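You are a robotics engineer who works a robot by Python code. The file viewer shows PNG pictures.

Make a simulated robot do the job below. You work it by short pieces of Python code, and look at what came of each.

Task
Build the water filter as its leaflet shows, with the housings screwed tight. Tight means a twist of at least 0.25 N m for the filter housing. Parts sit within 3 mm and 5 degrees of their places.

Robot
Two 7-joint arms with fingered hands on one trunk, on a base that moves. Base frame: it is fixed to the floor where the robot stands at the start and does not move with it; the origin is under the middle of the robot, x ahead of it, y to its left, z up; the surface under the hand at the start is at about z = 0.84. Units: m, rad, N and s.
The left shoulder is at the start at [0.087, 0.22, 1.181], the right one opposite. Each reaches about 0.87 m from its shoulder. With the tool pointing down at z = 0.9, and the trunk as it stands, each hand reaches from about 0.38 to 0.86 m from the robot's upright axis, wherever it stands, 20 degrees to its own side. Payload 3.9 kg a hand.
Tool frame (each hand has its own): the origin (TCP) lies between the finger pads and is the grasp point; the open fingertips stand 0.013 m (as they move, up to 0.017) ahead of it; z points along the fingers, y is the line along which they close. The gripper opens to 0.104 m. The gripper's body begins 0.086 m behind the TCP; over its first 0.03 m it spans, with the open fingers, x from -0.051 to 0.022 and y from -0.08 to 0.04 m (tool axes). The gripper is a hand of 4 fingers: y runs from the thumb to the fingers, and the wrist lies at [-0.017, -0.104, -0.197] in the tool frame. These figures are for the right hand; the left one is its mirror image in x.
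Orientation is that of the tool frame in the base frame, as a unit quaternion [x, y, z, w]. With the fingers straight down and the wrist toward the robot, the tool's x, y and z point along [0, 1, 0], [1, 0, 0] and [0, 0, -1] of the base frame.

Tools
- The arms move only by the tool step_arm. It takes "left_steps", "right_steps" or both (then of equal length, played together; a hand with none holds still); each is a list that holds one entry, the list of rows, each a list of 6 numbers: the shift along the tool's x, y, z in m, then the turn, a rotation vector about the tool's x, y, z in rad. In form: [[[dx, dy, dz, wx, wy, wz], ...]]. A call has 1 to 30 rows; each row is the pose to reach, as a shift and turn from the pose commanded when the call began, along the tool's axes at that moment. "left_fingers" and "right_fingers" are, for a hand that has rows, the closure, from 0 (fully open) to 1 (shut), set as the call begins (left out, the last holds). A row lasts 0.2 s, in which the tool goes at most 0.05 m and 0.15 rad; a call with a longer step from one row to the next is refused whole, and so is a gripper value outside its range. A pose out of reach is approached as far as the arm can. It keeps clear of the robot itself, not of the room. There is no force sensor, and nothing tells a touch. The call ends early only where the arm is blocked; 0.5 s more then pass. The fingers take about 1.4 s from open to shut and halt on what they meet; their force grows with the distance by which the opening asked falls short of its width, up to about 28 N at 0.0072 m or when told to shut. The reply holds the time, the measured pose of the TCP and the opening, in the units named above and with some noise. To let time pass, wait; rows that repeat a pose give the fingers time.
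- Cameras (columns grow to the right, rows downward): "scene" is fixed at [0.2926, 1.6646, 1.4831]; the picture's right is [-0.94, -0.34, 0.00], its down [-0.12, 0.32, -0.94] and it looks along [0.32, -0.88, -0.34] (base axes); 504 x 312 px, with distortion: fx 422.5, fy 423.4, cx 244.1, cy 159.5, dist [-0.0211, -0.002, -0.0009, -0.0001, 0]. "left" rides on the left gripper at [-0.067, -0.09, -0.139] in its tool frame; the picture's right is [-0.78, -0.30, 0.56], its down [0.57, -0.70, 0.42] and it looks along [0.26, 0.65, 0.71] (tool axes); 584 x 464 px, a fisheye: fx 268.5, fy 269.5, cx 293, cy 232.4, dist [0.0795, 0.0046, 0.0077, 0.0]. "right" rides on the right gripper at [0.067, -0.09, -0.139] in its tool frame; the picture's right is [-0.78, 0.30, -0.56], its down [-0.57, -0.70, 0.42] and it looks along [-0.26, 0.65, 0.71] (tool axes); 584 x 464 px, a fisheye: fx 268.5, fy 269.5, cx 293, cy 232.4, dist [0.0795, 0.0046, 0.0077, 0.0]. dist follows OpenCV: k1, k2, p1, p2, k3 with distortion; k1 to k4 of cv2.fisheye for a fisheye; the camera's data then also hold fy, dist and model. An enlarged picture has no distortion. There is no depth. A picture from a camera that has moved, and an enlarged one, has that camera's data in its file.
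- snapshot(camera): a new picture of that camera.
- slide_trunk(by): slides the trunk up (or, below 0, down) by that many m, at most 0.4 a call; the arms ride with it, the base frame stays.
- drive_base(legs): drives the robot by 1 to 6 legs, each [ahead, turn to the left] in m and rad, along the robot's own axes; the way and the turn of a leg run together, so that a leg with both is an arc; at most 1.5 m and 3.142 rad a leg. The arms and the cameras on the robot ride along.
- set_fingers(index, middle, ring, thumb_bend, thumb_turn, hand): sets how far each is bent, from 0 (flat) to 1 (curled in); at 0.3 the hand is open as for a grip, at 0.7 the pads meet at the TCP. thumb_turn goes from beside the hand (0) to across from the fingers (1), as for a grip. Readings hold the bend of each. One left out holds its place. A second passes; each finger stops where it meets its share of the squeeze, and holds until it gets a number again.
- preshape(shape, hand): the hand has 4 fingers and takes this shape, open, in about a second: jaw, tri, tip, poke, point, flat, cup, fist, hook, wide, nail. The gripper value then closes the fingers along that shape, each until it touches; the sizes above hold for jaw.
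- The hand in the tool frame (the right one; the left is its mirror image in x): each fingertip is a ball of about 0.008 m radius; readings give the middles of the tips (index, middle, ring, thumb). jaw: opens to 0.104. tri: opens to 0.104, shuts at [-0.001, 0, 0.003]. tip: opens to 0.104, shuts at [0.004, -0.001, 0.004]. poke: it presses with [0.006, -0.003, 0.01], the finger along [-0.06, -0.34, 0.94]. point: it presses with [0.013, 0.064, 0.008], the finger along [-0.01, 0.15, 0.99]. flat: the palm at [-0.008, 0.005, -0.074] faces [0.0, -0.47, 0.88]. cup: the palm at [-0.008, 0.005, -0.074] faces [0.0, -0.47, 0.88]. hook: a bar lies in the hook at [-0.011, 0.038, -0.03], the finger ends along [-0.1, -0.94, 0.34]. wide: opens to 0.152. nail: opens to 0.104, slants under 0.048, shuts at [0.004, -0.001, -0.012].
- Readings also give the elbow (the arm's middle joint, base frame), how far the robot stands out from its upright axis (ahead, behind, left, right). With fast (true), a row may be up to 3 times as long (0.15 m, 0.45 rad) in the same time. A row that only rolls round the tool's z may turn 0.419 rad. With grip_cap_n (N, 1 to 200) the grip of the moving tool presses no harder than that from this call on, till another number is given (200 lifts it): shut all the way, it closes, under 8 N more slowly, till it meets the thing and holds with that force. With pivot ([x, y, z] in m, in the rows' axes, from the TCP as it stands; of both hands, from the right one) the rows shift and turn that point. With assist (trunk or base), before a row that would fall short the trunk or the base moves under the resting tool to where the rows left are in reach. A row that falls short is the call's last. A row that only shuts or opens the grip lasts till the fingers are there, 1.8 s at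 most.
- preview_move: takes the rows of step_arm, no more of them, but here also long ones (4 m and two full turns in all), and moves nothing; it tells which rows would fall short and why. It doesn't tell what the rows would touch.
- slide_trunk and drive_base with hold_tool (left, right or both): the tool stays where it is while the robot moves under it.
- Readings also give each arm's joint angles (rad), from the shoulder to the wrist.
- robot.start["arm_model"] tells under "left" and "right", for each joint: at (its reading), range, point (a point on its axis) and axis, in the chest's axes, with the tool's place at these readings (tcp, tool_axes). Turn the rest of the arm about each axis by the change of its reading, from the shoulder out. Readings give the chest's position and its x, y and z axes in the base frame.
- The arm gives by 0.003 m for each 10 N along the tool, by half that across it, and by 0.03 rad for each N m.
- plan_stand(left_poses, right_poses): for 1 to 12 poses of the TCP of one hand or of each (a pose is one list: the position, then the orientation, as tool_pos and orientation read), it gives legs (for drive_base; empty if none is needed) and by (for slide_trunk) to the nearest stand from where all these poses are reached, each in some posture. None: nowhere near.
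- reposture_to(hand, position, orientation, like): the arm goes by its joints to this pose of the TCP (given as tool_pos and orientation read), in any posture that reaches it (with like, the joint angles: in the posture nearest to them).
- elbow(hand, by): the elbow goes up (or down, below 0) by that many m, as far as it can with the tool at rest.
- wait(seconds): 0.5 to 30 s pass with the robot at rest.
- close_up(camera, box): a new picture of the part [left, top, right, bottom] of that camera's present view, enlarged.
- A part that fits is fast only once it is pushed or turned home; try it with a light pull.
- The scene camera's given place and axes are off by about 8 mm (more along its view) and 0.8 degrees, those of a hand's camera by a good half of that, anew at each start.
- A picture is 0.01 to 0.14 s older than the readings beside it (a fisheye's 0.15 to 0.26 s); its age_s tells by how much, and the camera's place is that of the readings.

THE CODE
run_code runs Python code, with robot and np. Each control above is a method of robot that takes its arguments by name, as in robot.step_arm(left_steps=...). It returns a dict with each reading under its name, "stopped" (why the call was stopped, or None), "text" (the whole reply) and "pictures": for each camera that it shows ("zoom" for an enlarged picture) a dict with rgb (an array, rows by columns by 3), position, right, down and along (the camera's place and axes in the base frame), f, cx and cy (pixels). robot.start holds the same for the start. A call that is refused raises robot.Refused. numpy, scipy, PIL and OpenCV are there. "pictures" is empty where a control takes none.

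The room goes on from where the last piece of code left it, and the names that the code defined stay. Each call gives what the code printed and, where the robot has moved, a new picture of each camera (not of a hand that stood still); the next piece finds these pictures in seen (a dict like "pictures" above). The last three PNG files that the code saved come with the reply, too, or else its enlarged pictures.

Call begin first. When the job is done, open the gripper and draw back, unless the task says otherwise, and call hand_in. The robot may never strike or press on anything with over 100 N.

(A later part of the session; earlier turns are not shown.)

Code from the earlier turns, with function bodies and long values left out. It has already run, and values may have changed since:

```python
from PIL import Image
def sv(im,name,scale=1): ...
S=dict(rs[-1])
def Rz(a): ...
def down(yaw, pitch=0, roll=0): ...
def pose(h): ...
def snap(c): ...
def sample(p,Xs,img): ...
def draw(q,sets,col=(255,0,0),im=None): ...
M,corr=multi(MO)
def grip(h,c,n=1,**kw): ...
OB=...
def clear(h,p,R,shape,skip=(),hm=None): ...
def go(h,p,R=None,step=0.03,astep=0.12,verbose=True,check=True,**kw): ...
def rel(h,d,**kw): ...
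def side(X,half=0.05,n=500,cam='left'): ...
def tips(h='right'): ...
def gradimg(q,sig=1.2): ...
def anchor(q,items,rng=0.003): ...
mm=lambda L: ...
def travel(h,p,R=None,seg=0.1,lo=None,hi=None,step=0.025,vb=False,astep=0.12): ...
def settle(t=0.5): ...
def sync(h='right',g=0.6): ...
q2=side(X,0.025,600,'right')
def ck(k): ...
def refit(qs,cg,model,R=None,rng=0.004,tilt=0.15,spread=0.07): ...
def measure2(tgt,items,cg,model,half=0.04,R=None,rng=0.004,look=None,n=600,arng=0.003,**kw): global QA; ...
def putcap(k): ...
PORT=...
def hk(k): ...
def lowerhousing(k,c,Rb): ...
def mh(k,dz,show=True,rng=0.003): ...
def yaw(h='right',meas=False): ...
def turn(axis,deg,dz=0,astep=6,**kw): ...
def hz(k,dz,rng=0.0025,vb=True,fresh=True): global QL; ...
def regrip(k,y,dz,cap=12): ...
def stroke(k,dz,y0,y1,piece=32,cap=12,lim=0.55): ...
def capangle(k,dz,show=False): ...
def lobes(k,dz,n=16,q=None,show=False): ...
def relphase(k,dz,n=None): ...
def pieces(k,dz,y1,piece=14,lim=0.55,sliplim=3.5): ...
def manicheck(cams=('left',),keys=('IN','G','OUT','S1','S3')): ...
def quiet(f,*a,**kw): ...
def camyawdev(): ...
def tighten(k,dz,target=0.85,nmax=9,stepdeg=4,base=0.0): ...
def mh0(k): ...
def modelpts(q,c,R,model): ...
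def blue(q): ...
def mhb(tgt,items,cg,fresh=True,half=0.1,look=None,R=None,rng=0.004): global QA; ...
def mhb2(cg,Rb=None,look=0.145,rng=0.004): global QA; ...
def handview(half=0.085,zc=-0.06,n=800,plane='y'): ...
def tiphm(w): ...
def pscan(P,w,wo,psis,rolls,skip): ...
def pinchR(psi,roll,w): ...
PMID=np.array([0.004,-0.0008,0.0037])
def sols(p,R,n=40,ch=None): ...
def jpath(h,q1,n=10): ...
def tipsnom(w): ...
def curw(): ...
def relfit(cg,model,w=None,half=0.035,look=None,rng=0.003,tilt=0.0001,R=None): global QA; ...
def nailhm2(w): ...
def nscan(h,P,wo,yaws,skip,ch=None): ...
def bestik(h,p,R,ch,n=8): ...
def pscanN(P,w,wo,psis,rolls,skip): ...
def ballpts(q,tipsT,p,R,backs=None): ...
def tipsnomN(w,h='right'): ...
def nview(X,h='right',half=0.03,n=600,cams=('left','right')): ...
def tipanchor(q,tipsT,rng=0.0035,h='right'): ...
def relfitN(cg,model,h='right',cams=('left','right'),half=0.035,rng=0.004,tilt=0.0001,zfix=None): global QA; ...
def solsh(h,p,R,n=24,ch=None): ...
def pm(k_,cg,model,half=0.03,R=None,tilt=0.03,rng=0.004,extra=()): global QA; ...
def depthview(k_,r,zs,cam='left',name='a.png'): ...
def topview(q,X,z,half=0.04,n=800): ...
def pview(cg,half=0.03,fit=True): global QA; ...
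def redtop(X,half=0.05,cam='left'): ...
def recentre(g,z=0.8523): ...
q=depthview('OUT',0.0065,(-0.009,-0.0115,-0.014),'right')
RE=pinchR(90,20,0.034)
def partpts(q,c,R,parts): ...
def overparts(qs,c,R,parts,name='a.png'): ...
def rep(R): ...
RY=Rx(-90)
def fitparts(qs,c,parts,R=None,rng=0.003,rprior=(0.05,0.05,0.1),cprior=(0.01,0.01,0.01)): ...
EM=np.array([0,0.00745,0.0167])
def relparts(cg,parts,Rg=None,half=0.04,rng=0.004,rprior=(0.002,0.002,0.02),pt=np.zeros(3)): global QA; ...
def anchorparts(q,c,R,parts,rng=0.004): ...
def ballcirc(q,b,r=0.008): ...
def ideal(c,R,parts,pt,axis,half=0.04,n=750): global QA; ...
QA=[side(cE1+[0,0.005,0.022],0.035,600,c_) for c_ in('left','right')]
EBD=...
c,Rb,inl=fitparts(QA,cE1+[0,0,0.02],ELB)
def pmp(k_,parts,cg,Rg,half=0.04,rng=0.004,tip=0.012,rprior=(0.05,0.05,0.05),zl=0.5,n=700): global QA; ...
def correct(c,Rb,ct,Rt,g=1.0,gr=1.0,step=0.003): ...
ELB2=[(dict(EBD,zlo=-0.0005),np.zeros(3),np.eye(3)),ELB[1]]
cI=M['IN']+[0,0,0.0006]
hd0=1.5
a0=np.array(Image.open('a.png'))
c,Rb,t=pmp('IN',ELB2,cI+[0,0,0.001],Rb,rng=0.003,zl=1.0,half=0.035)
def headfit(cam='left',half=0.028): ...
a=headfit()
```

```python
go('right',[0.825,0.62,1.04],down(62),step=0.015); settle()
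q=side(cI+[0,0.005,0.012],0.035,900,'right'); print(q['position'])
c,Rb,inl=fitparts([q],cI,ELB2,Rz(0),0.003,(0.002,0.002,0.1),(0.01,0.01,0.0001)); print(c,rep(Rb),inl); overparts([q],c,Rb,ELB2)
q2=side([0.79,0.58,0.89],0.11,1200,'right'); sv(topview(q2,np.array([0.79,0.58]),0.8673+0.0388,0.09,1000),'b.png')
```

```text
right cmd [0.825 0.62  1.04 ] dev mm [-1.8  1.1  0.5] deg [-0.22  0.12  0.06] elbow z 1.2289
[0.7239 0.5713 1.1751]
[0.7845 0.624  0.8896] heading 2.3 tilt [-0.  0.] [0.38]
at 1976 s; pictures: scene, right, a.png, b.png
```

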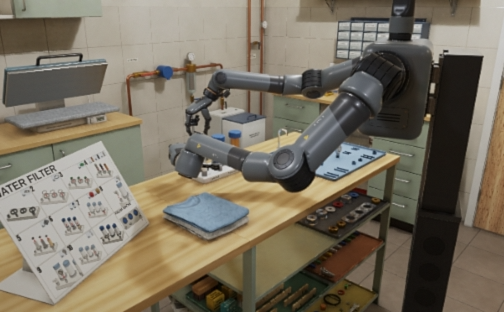

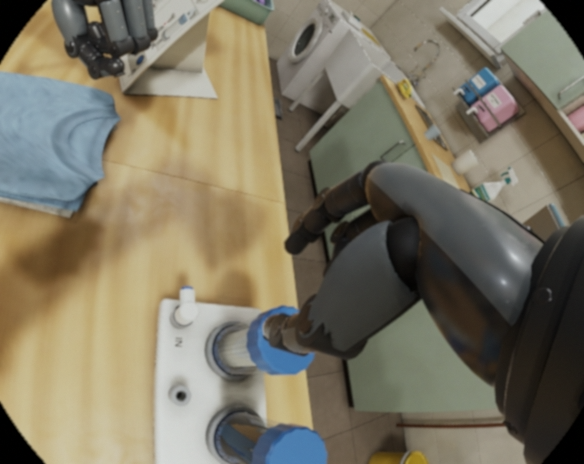

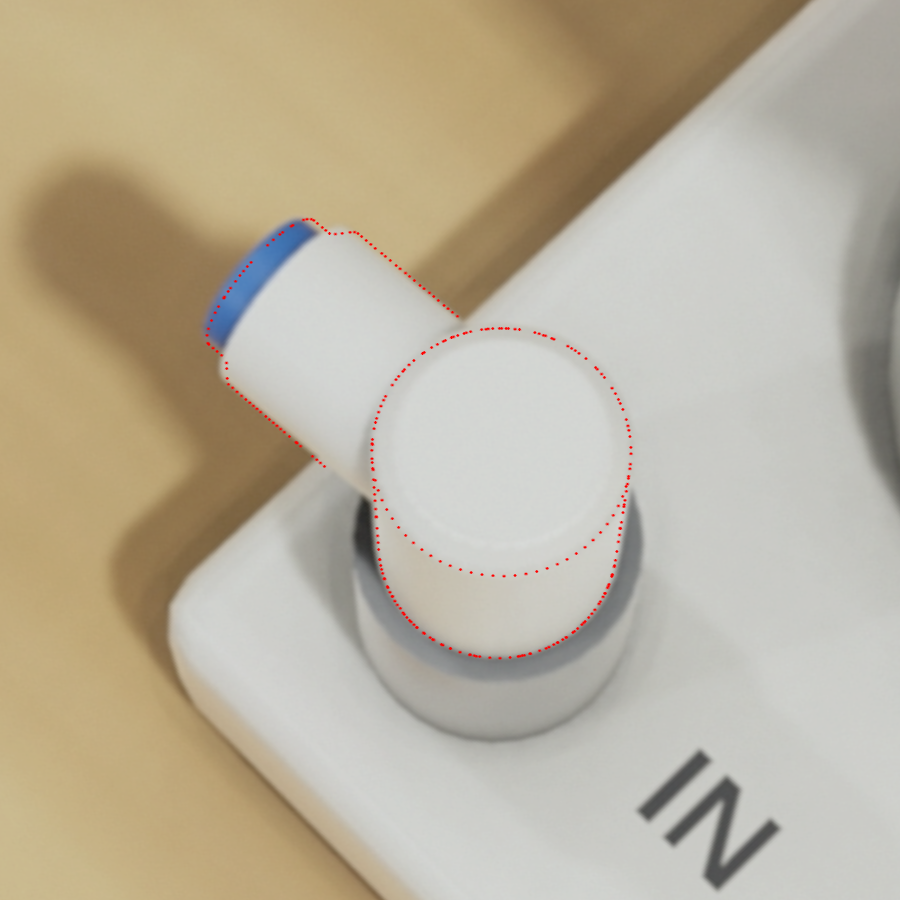

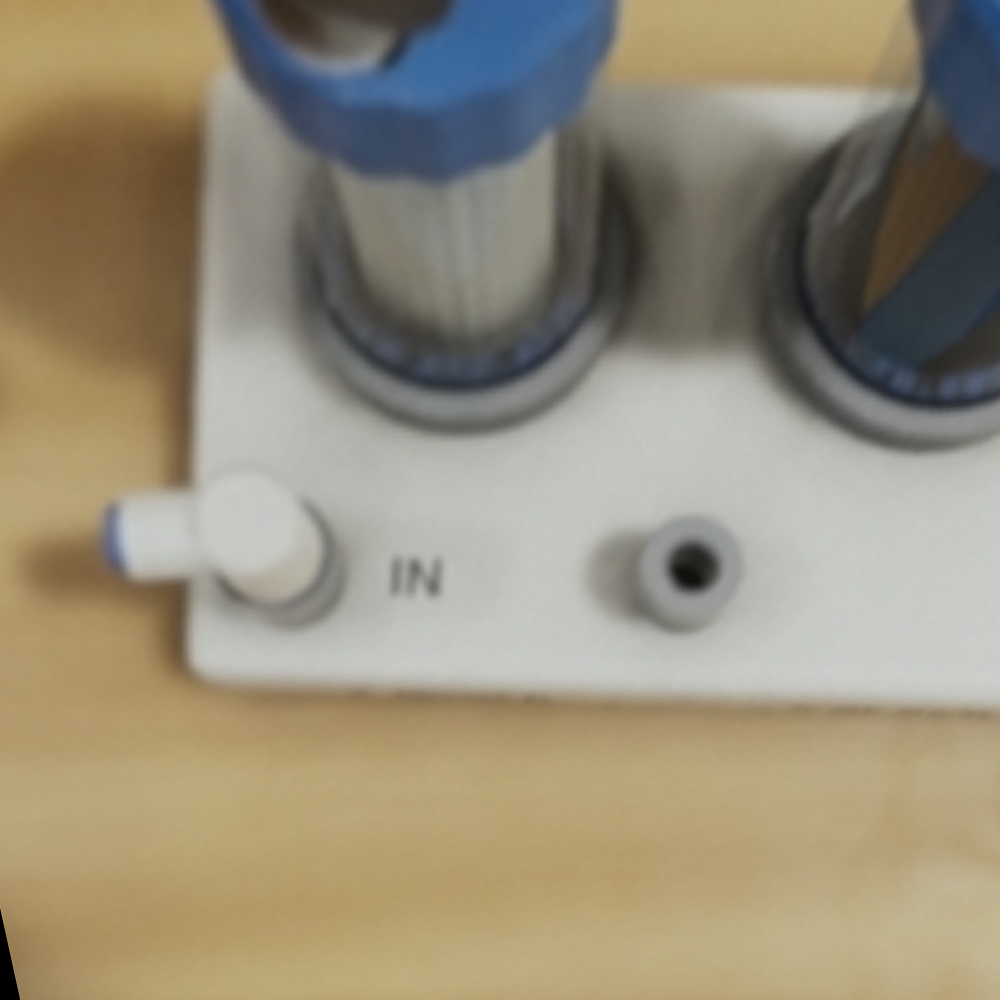

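```python
hd0=2.3; Rg=Rz(hd0)@RE; pg=cI+Rz(hd0)@EM-Rg@PMID+[0.0004,-0.0006,0.0014]
go('right',[0.77,0.62,1.04],down(70),step=0.015,verbose=False); go('right',[0.76,0.63,0.99],Rg,step=0.015,verbose=False)
go('right',pg+[0,0,0.035],Rg,step=0.01); sync(); go('right',pg,Rg,step=0.004); grip('right',0.61,2)
ideal(cI,Rz(hd0),ELB2,EM,Rz(hd0)@[0,1,0])
```

```text
right cmd [0.7875 0.6316 0.9476] dev mm [-0.5 -0.4  0.2] deg [-0.23  0.04 -0.25] elbow z 1.1665
right cmd [0.7875 0.6316 0.9126] dev mm [1.1 0.4 0.5] deg [-0.23  0.04 -0.25] elbow z 1.1614
w 0.0398199607982757 tips-mid [[0.3, 27.4, -0.2], [0.9, -28.7, 1.0]] [(array([ 0.5, -0.1]), np.float64(0.5)), (array([0. , 0.2]), np.float64(0.51))]
at 1984 s; pictures: scene, right, a.png
```

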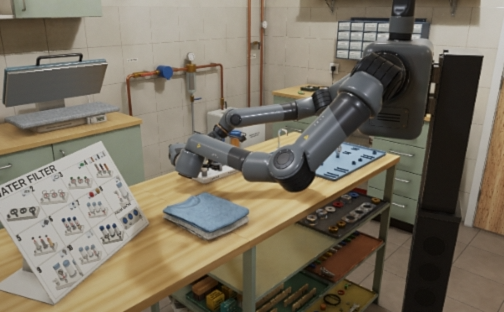

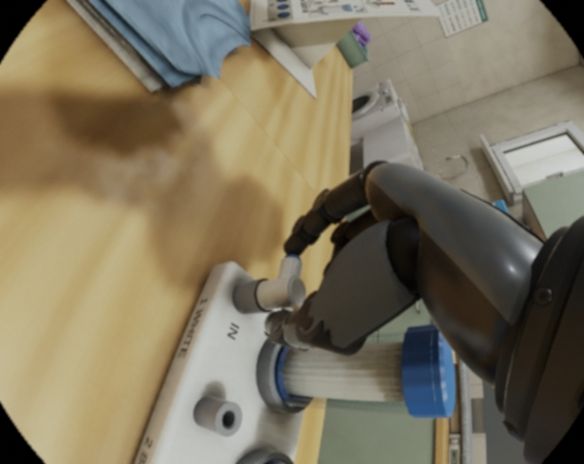

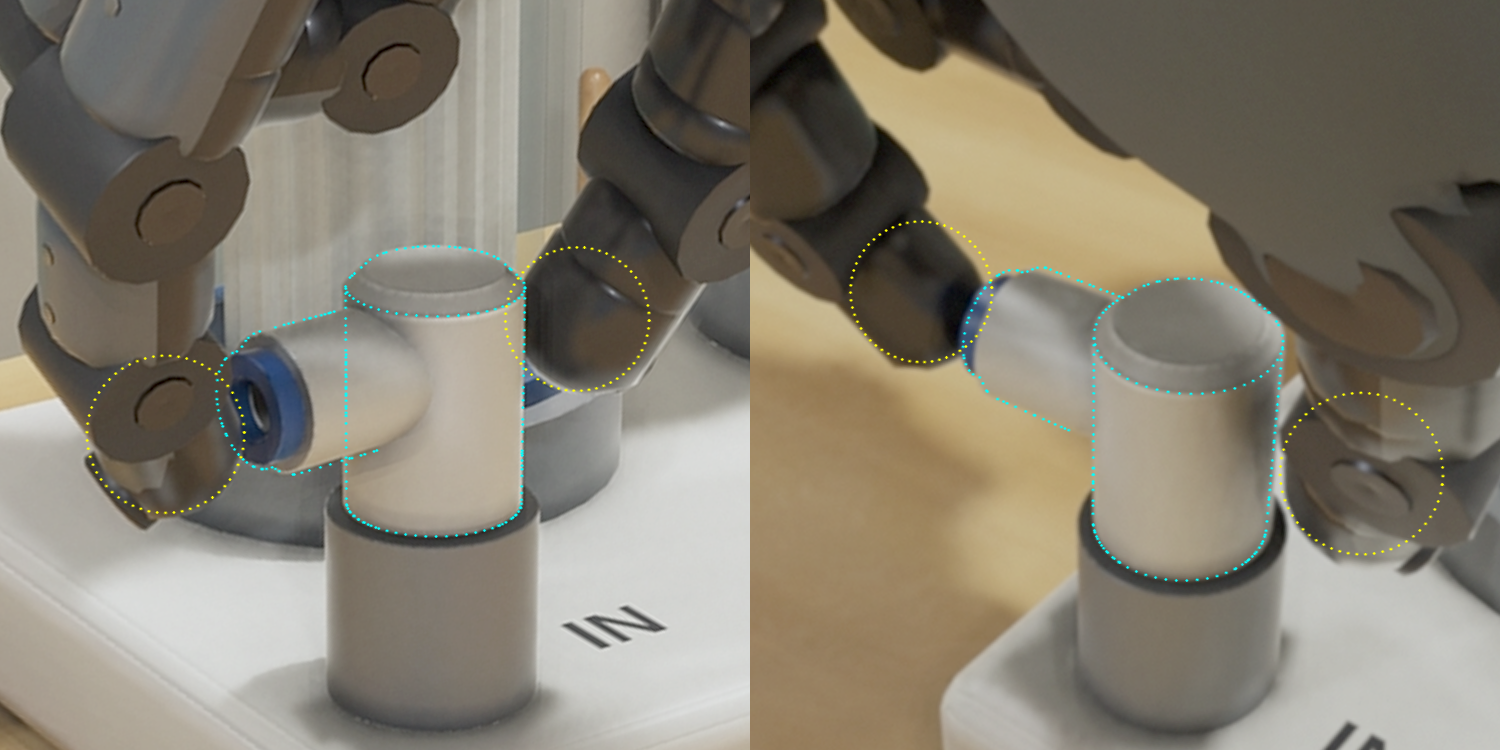

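```python
grip('right',1.0,3,grip_cap_n=8); print(S['right_finger_gap'],S['right_fingertips'])
RP0=(0.003,0.003,0.1)
c,Rb,t=pmp('IN',ELB2,cI,Rz(hd0),rng=0.002,zl=1.0,half=0.035,rprior=RP0); a0=np.array(Image.open('a.png'))
turn(M['IN'],-5,0,astep=1.3)
c,Rb,t=pmp('IN',ELB2,cI,Rz(0),rng=0.002,zl=1.0,half=0.035,rprior=RP0); sv(np.vstack([a0,np.array(Image.open('a.png'))]),'a.png',0.85); print(S['right_fingertips'])
```

```text
0.0306 [[0.0095, 0.0221, 0.0036], [-0.0113, -0.003, -0.0517], [-0.0294, -0.0069, -0.0596], [0.0006, -0.0232, 0.0031]]
base mm [-0.25  0.06  0.85] tip [ -0.24   0.09 -11.15] heading 0.8 tilt [-0.  -0.2] [0.49 0.55] [(array([ 0.5, -0.1]), np.float64(0.37)), (array([0.5, 1.2]), np.float64(0.33))] dev [ 1.2 -0.6 -0.9]
yaw 78.4 dev [ 1.4 -1.2  0.2] [ 0.17  0.1  -0.15] gap 0.0291 q [ 0.8  0.4 -0.7  1.   0.8 -0.7 -0.6]
base mm [0.46 0.34 0.85] tip [  0.44   0.3  -11.15] heading 1.4 tilt [0.1 0.2] [0.47 0.47] [(array([ 0.5, -0.1]), np.float64(0.42)), (array([0.1, 0.1]), np.float64(0.29))] dev [ 1.4 -1.1  0.1]
[[0.0095, 0.021, 0.0045], [-0.011, -0.0018, -0.0571], [-0.03, -0.0034, -0.0641], [-0.0011, -0.0223, 0.0031]]
at 1987 s; pictures: scene, right, a.png
```

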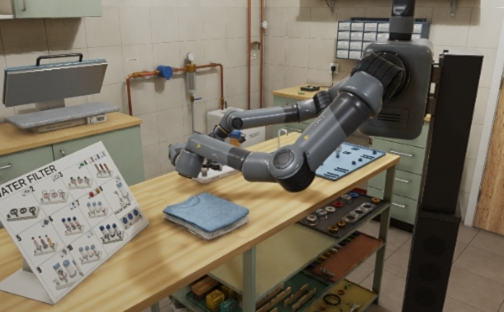

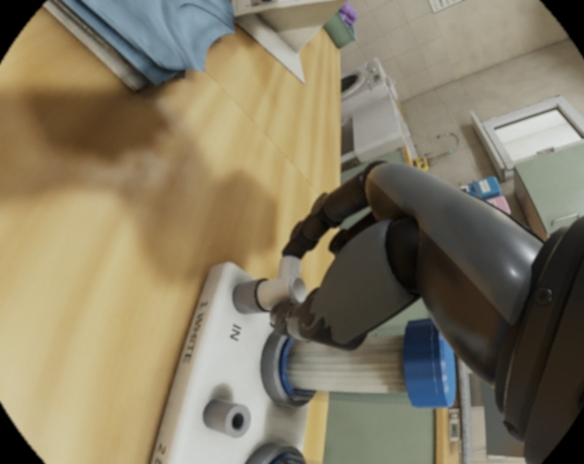

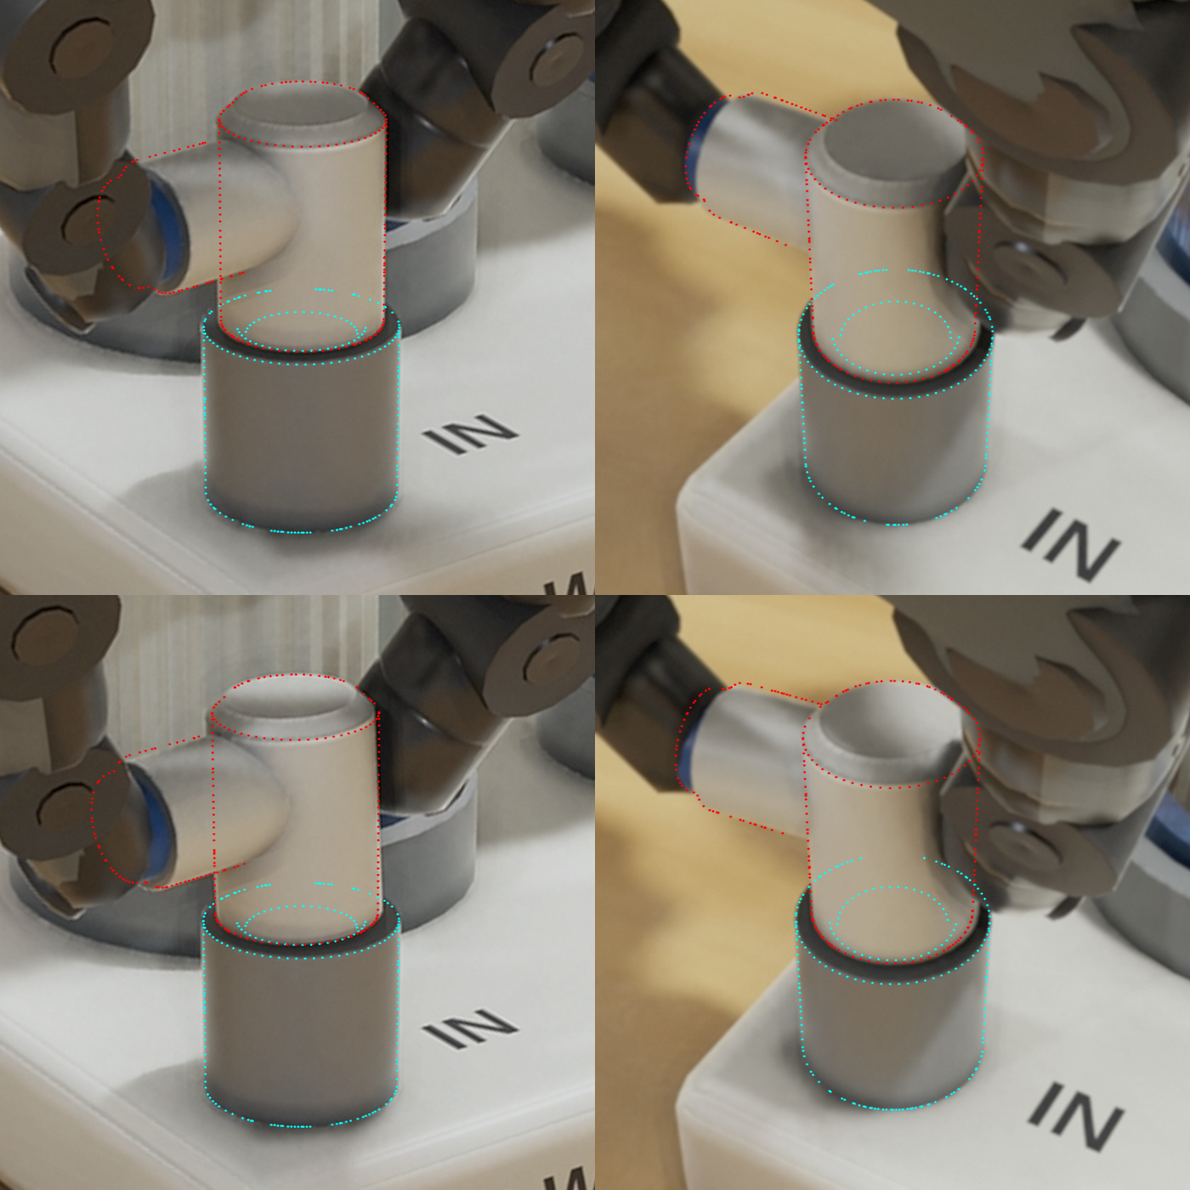

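```python
turn(M['IN'],4,0,astep=1.3)
c,Rb,t=pmp('IN',ELB2,cI,Rz(1),rng=0.002,zl=1.0,half=0.035,rprior=(0.03,0.03,0.1))
for i in range(4):
    rel('right',[0,0,0.0013],step=0.0013,verbose=False)
    c,Rb,t=pmp('IN',ELB2,c+[0,0,0.0005],Rb,rng=0.002,zl=1.0,half=0.035,rprior=(0.03,0.03,0.1)); print('   tips z',[f[2] for f in np.array(S['right_fingertips'])[[0,3]]],S['right_finger_gap'])
    if c[2]-M['IN'][2]>0.002: break
```

```text
yaw 82.4 dev [1.2 1.  0.3] [ 0.16 -0.03 -0.03] gap 0.029 q [ 0.8  0.4 -0.7  1.   0.9 -0.7 -0.7]
base mm [0.16 0.28 0.78] tip [ -0.34  -0.25 -11.2 ] heading 0.5 tilt [2.4 2.5] [0.43 0.31] [(array([ 0.4, -0.2]), np.float64(0.34)), (array([0.6, 1.1]), np.float64(0.3))] dev [1.3 1.1 0.4]
base mm [0.16 0.15 1.89] tip [ -0.35  -0.5  -10.08] heading -0.2 tilt [2.4 3.1] [0.53 0.37] [(array([ 0.5, -0.1]), np.float64(0.39)), (array([1.4, 1.1]), np.float64(0.27))] dev [ 0.9  0.2 -0.2]
   tips z [np.float64(0.0045), np.float64(0.0027)] 0.0291
base mm [0.15 0.29 2.5 ] tip [-0.44 -0.31 -9.47] heading 0.2 tilt [2.8 2.8] [0.55 0.47] [(array([ 0.5, -0.2]), np.float64(0.4)), (array([1.8, 0. ]), np.float64(0.36))] dev [ 2.5  1.  -0.8]
   tips z [np.float64(0.0045), np.float64(0.0027)] 0.0291
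at 1991 s; pictures: scene, right, a.png
```

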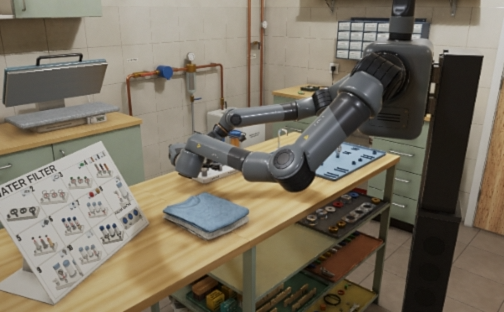

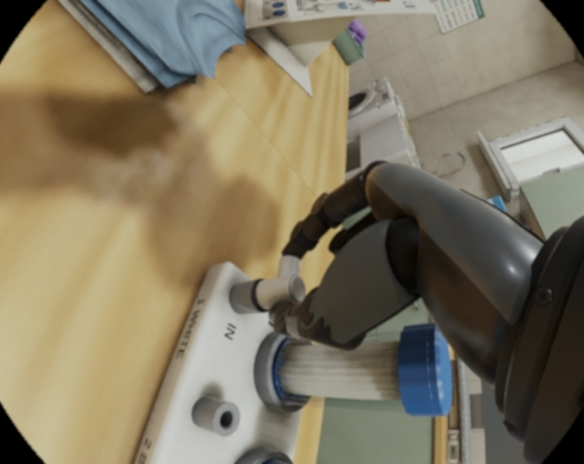

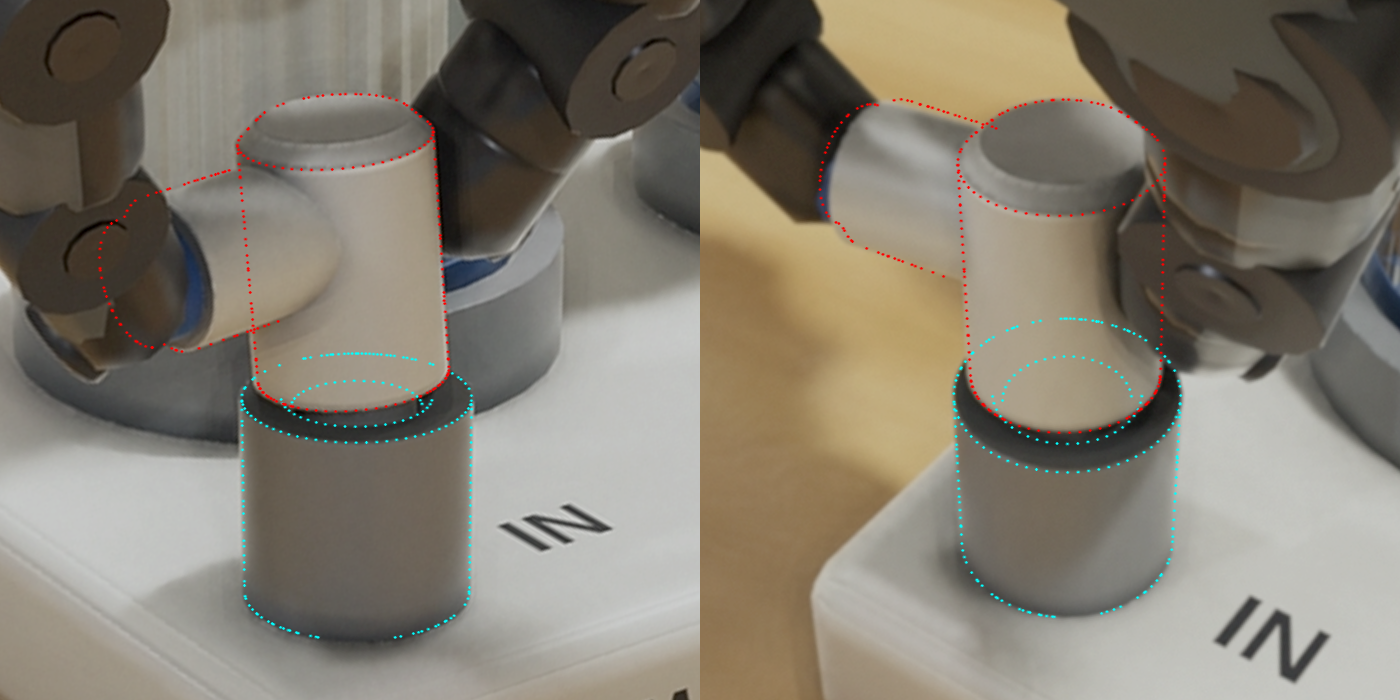

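```python
rel('right',[-0.0011,-0.0011,0],verbose=False); turn(M['IN'],-3.5,0,astep=1.2)
c,Rb,t=pmp('IN',ELB2,c,Rz(-2.5),rng=0.002,zl=1.0,half=0.035,rprior=(0.03,0.03,0.1)); a0=np.array(Image.open('a.png'))
rel('right',[0,0,0.0006-(c[2]-M['IN'][2])-0.0003],step=0.001,verbose=False)
c,Rb,t=pmp('IN',ELB2,cI,Rb,rng=0.002,zl=1.0,half=0.035,rprior=(0.03,0.03,0.1)); sv(np.vstack([a0,np.array(Image.open('a.png'))]),'a.png',0.85)
```

```text
yaw 78.9 dev [-0.1  0.8 -1.3] [0.14 0.   0.19] gap 0.0257 q [ 0.8  0.4 -0.7  1.1  0.8 -0.7 -0.6]
base mm [ 0.11 -0.13  2.69] tip [-0.58 -0.52 -9.28] heading 1.0 tilt [3.3 1.9] [0.56 0.32] [(array([ 0.4, -0.2]), np.float64(0.36)), (array([ 0.1, -1.1]), np.float64(0.39))] dev [-0.1  0.9 -1.3]
base mm [-0.46  0.05  0.4 ] tip [ -0.81   0.03 -11.6 ] heading 3.8 tilt [1.7 0.1] [0.35 0.39] [(array([ 0.5, -0.1]), np.float64(0.41)), (array([ 0.9, -1.9]), np.float64(0.26))] dev [-0.3  0.7 -0.4]
at 1994 s; pictures: scene, right, a.png
```

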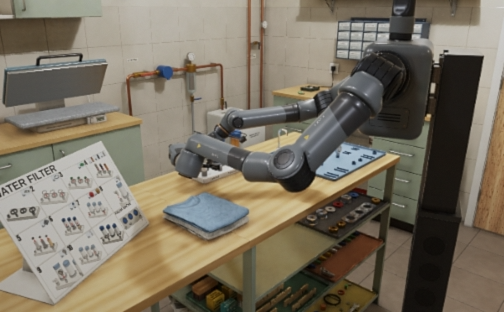

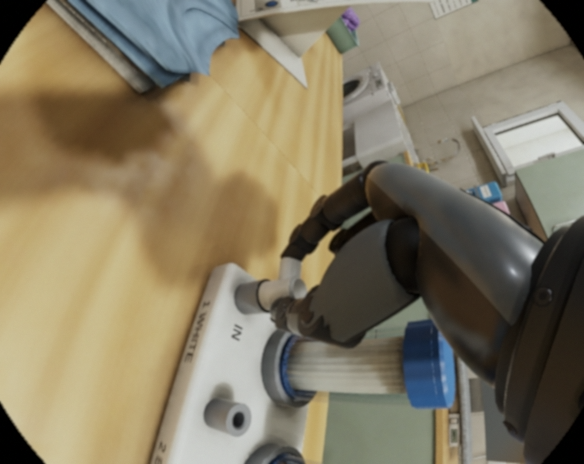

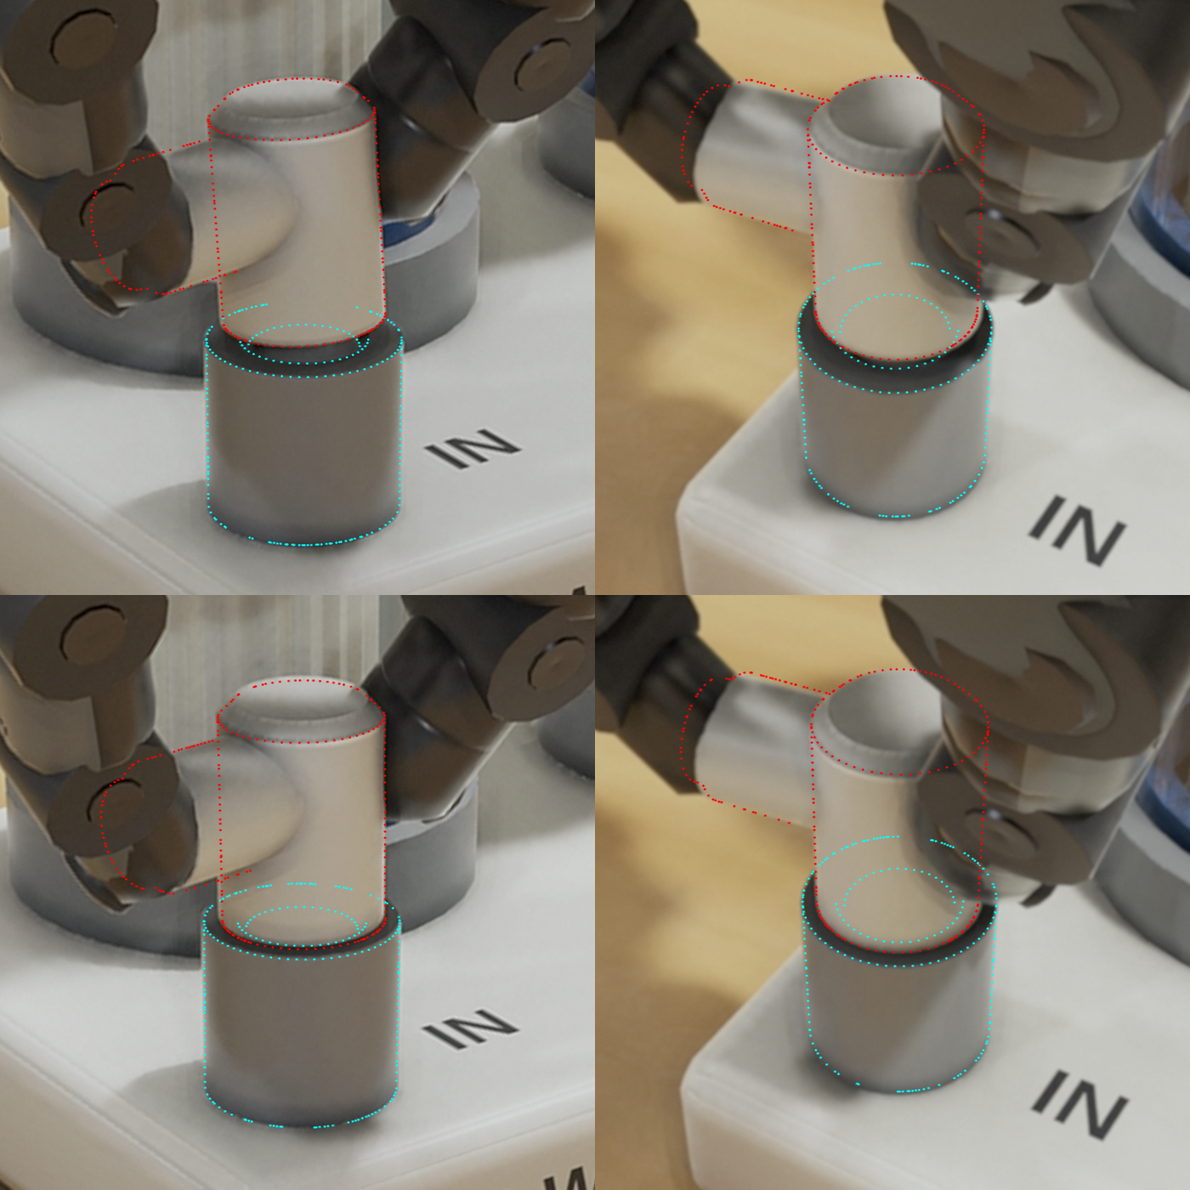

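```python
grip('right',0.56,3); rel('right',[0,0,0.035],step=0.008)
def tophead(c0,parts,half=0.035,look=(0,0.005,0.012),h0=0,cam='right',name='a.png'):
    settle(); q=side(c0+np.array(look),half,900,cam)
    c,Rb,inl=fitparts([q],c0,parts,Rz(h0),0.003,(0.002,0.002,0.1),(0.01,0.01,0.0001)); print(c,rep(Rb),inl,q['position']); overparts([q],c,Rb,parts,name); return np.degrees(np.arctan2(Rb[1,0],Rb[0,0]))
tophead(cI,ELB2,name='b.png',h0=2); tophead(cI,ELB2,cam='left',name='c.png',h0=2)
go('right',[0.76,0.63,0.99],step=0.015,verbose=False); go('right',[0.77,0.62,1.04],down(70),step=0.015,verbose=False); go('right',[0.825,0.62,1.04],down(62),step=0.015,verbose=False)
hd=tophead(cI,ELB2,h0=2)
```

```text
right cmd [0.7869 0.6304 0.9478] dev mm [ 0.2 -1.3 -0.8] deg [ 0.17 -0.1   0.09] elbow z 1.1604
[0.7836 0.624  0.8897] heading 3.8 tilt [-0.  -0.1] [0.45] [0.6623 0.5568 1.047 ]
[0.7846 0.6239 0.8896] heading 3.3 tilt [-0.  0.] [0.51] [0.513  0.8312 1.0327]
[0.7848 0.623  0.8896] heading 4.8 tilt [-0.  0.] [0.36] [0.7269 0.5717 1.176 ]
at 2003 s; pictures: scene, right, b.png, c.png, a.png
```

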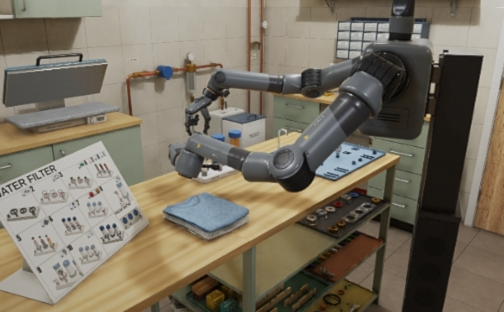

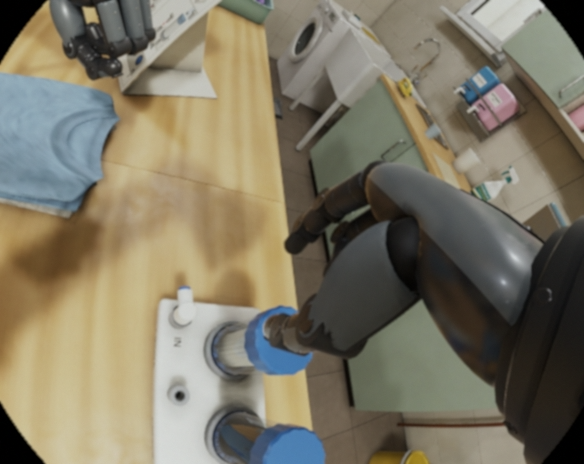

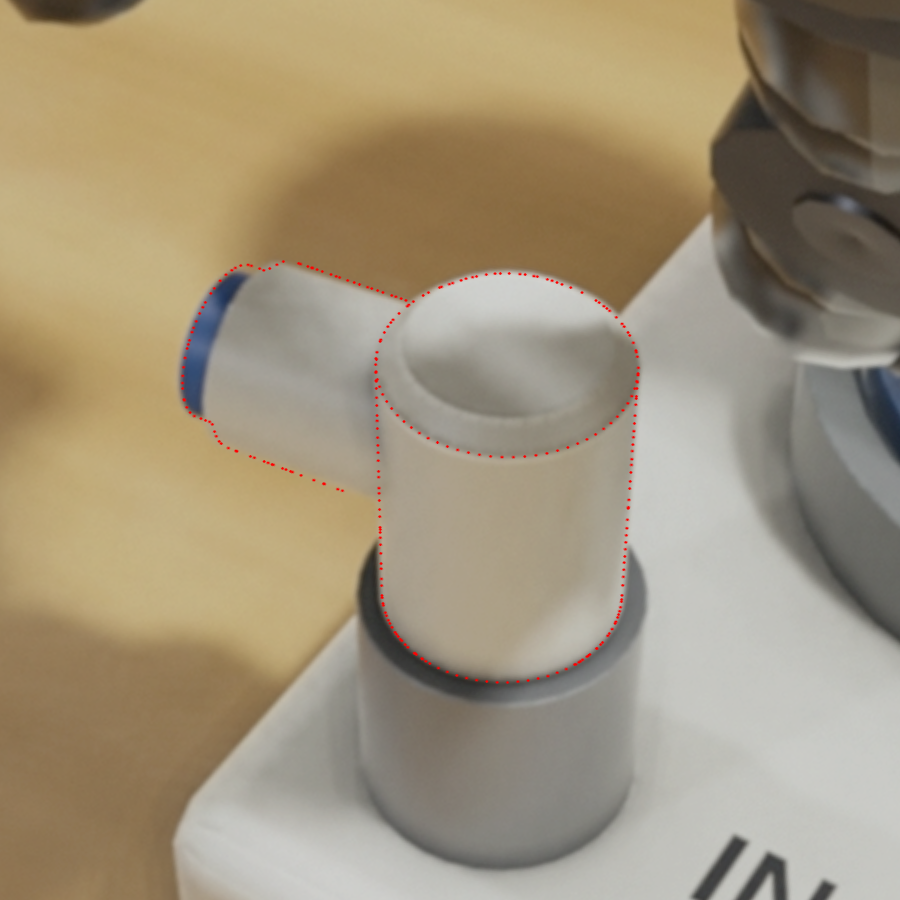

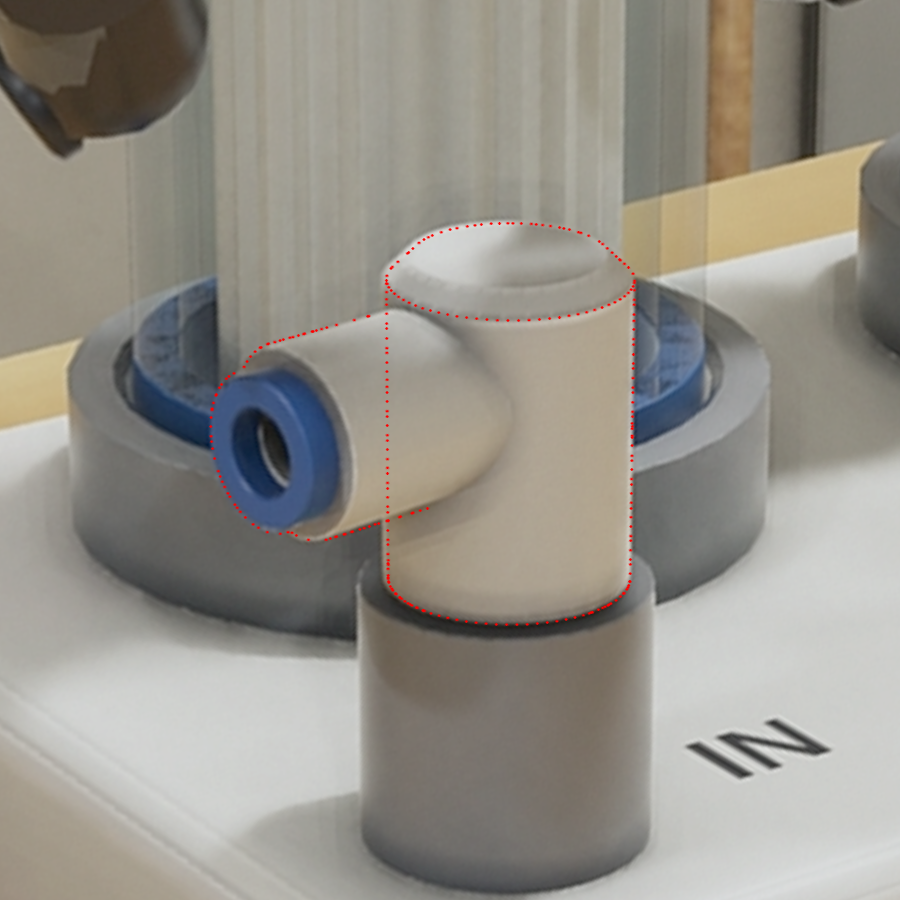

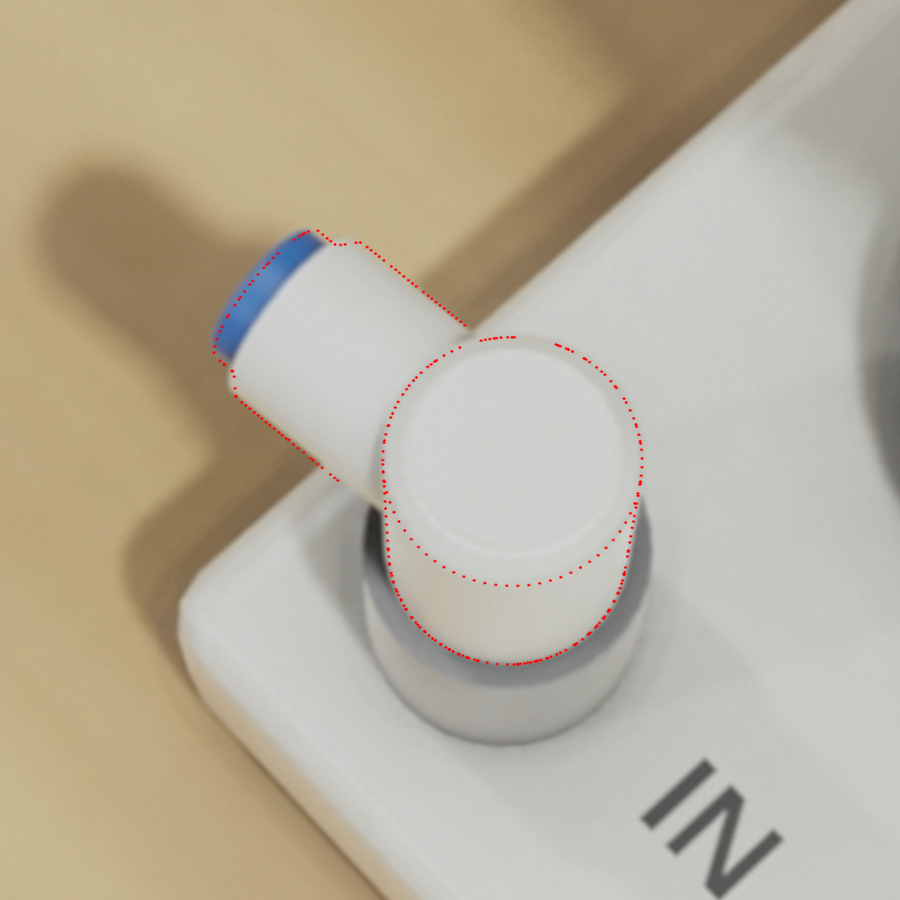

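```python
ARM=dict(prof=mm([(0,8),(7.8,8),(7.8,21.5),(6.9,22.4),(6.2,22.4),(6.2,24.9),(3.5,24.9),(0,24.9)]),zlo=0.0105)
EBD=dict(prof=mm([(0,-12),(5,-12),(6.05,-11),(6.05,0),(9.7,0),(9.7,25),(7.7,27),(0,27)]),creases=mm([(9.7,0,'near'),(9.7,25,'near')]))
ELB2=[(dict(EBD,zlo=-0.0005),np.zeros(3),np.eye(3)),(ARM,np.array([0,0,0.0167]),RY)]
h_top=tophead(cI,ELB2,h0=4); h_left=tophead(cI,ELB2,h0=4,cam='left',name='c.png')
Rg=RE; IDX=np.array([0.009,0.029,0.0040])
def pushpose(du): return cI+[du,0.019,0.0167+0.0014]-Rg@IDX
print([clear('right',pushpose(d),Rg,None,('IN','elbow'),tiphm(0.046)) for d in(-0.022,-0.013)])
go('right',[0.77,0.62,1.04],down(70),step=0.015,verbose=False); go('right',[0.75,0.62,0.99],Rg,step=0.015,verbose=False)
go('right',pushpose(-0.022)+[0,0,0.035],Rg,step=0.012); sync(); go('right',pushpose(-0.0205),Rg,step=0.005)
def hboth(h0):
    global QA
    settle(); QA=[anchor(side(cI+[-0.004,0.008,0.008],0.035,700,c_),[(M['IN'],PORT['IN'])],0.004) for c_ in('left','right')]
    c,Rb,inl=fitparts(QA,cI,ELB2,Rz(h0),0.002,(0.03,0.03,0.1)); overparts(QA,c,Rb,ELB2); print(((c-M['IN'])*1000).round(2),rep(Rb),inl,'tip',((tips()[0]-cI)*1000).round(1)); return np.degrees(np.arctan2(Rb[1,0],Rb[0,0]))
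h=hboth(4)
```

```text
[0.7849 0.6231 0.8896] heading 4.4 tilt [0. 0.] [0.52] [0.7269 0.5717 1.1759]
[0.7847 0.6242 0.8897] heading 5.4 tilt [-0. -0.] [0.61] [0.5131 0.8313 1.0326]
[(0.0257, 'S1'), (0.0173, 'S1')]
right cmd [0.7653 0.6135 0.9479] dev mm [2.5 1.9 1.5] deg [-0.08  0.02 -0.1 ] elbow z 1.1477
right cmd [0.7668 0.6135 0.9129] dev mm [-0.9  0.2 -0.7] deg [ 0.05 -0.07 -0.07] elbow z 1.1402
[0.03 0.02 0.91] heading 3.9 tilt [-0.1 -0.5] [0.36 0.46] tip [-20.9  20.   16.9]
at 2011 s; pictures: scene, right, c.png, a.png
```

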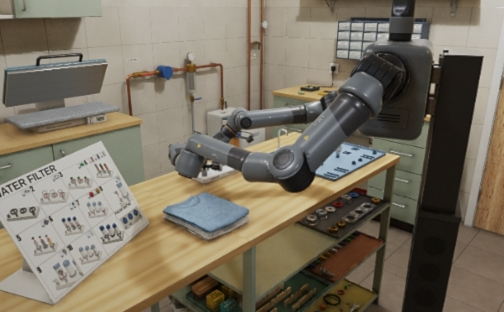

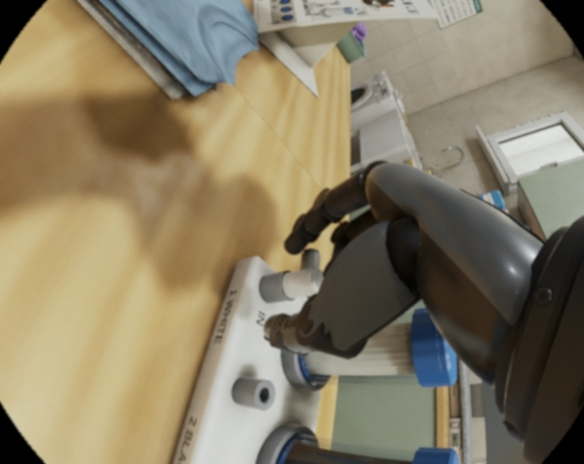

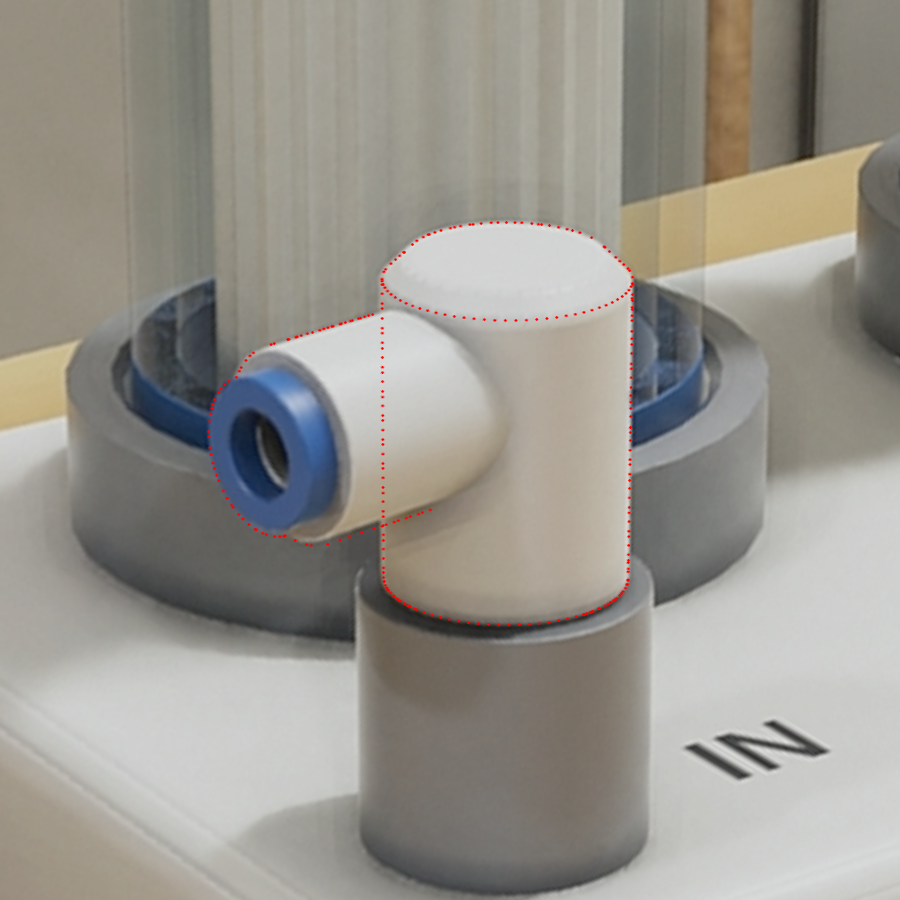

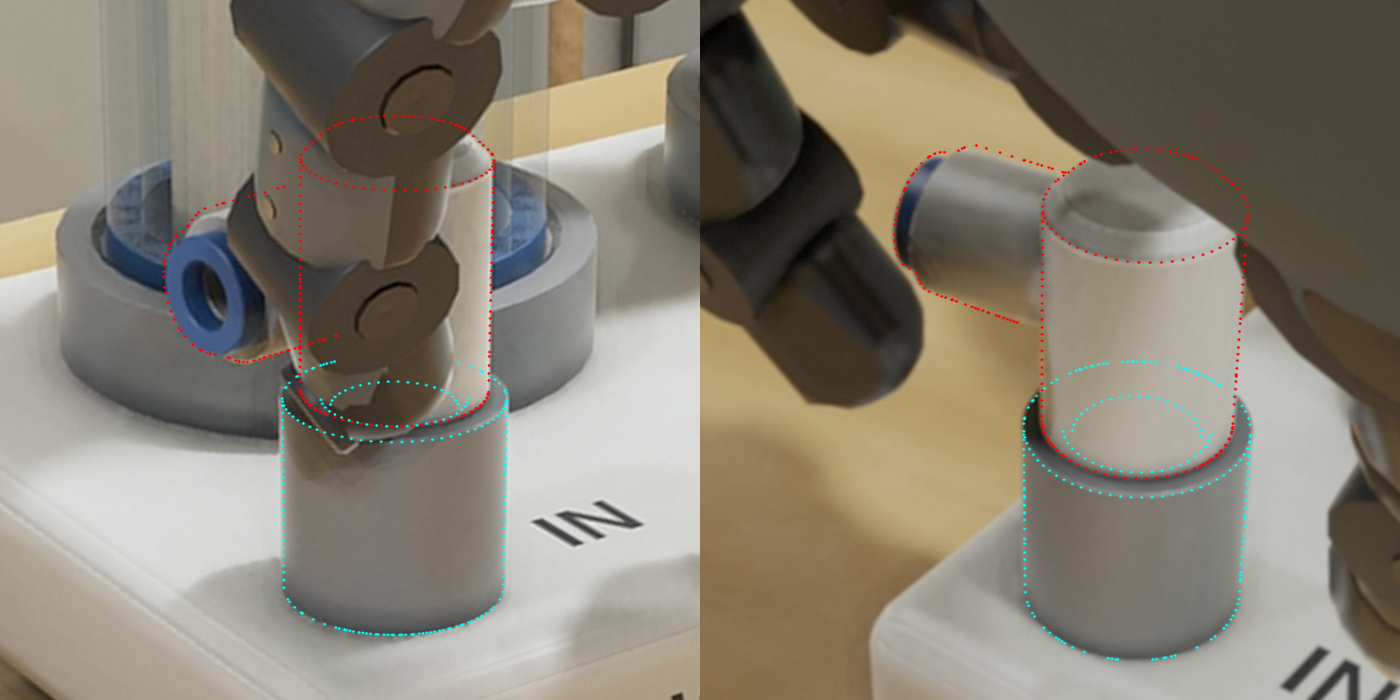

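```python
for i in range(10):
    rel('right',[0.001 if h>0.5 else 0.0006,0,0],step=0.0005,verbose=False); h=hboth(h-0.5)
    if h<-1.2: break
```

```text
[ 0.03 -0.03  0.92] heading 4.9 tilt [-0.  -0.2] [0.38 0.46] tip [-20.   19.3  16.6]
[-0.07 -0.06  1.11] heading 4.8 tilt [-0.1 -0.1] [0.37 0.44] tip [-19.5  18.8  16.9]
[ 0.15 -0.06  0.76] heading 5.4 tilt [-0.1 -0.3] [0.45 0.5 ] tip [-17.9  18.9  16.8]
[ 0.03 -0.08  0.81] heading 5.9 tilt [-0.1 -0.1] [0.42 0.47] tip [-16.1  19.3  16.7]
[0.02 0.01 0.74] heading 4.8 tilt [-0.1 -0.5] [0.45 0.53] tip [-15.4  18.9  16.7]
[-0.04  0.05  0.87] heading 3.9 tilt [ 0.2 -0.8] [0.44 0.51] tip [-13.7  19.4  17.3]
[ 0.02 -0.02  0.82] heading 5.7 tilt [ 0.  -0.1] [0.46 0.51] tip [-15.7  18.5  18.3]
[-0.03 -0.02  0.86] heading 5.9 tilt [ 0.1 -0.1] [0.43 0.51] tip [-15.3  19.3  17.8]
[0.22 0.34 0.74] heading 4.1 tilt [ 0.2 -0.4] [0.38 0.49] tip [-12.5  20.3  15.4]
[0.33 0.27 0.54] heading 2.8 tilt [-0.1 -0.4] [0.42 0.57] tip [-10.1  19.5  17.1]
at 2023 s; pictures: scene, right, a.png
```

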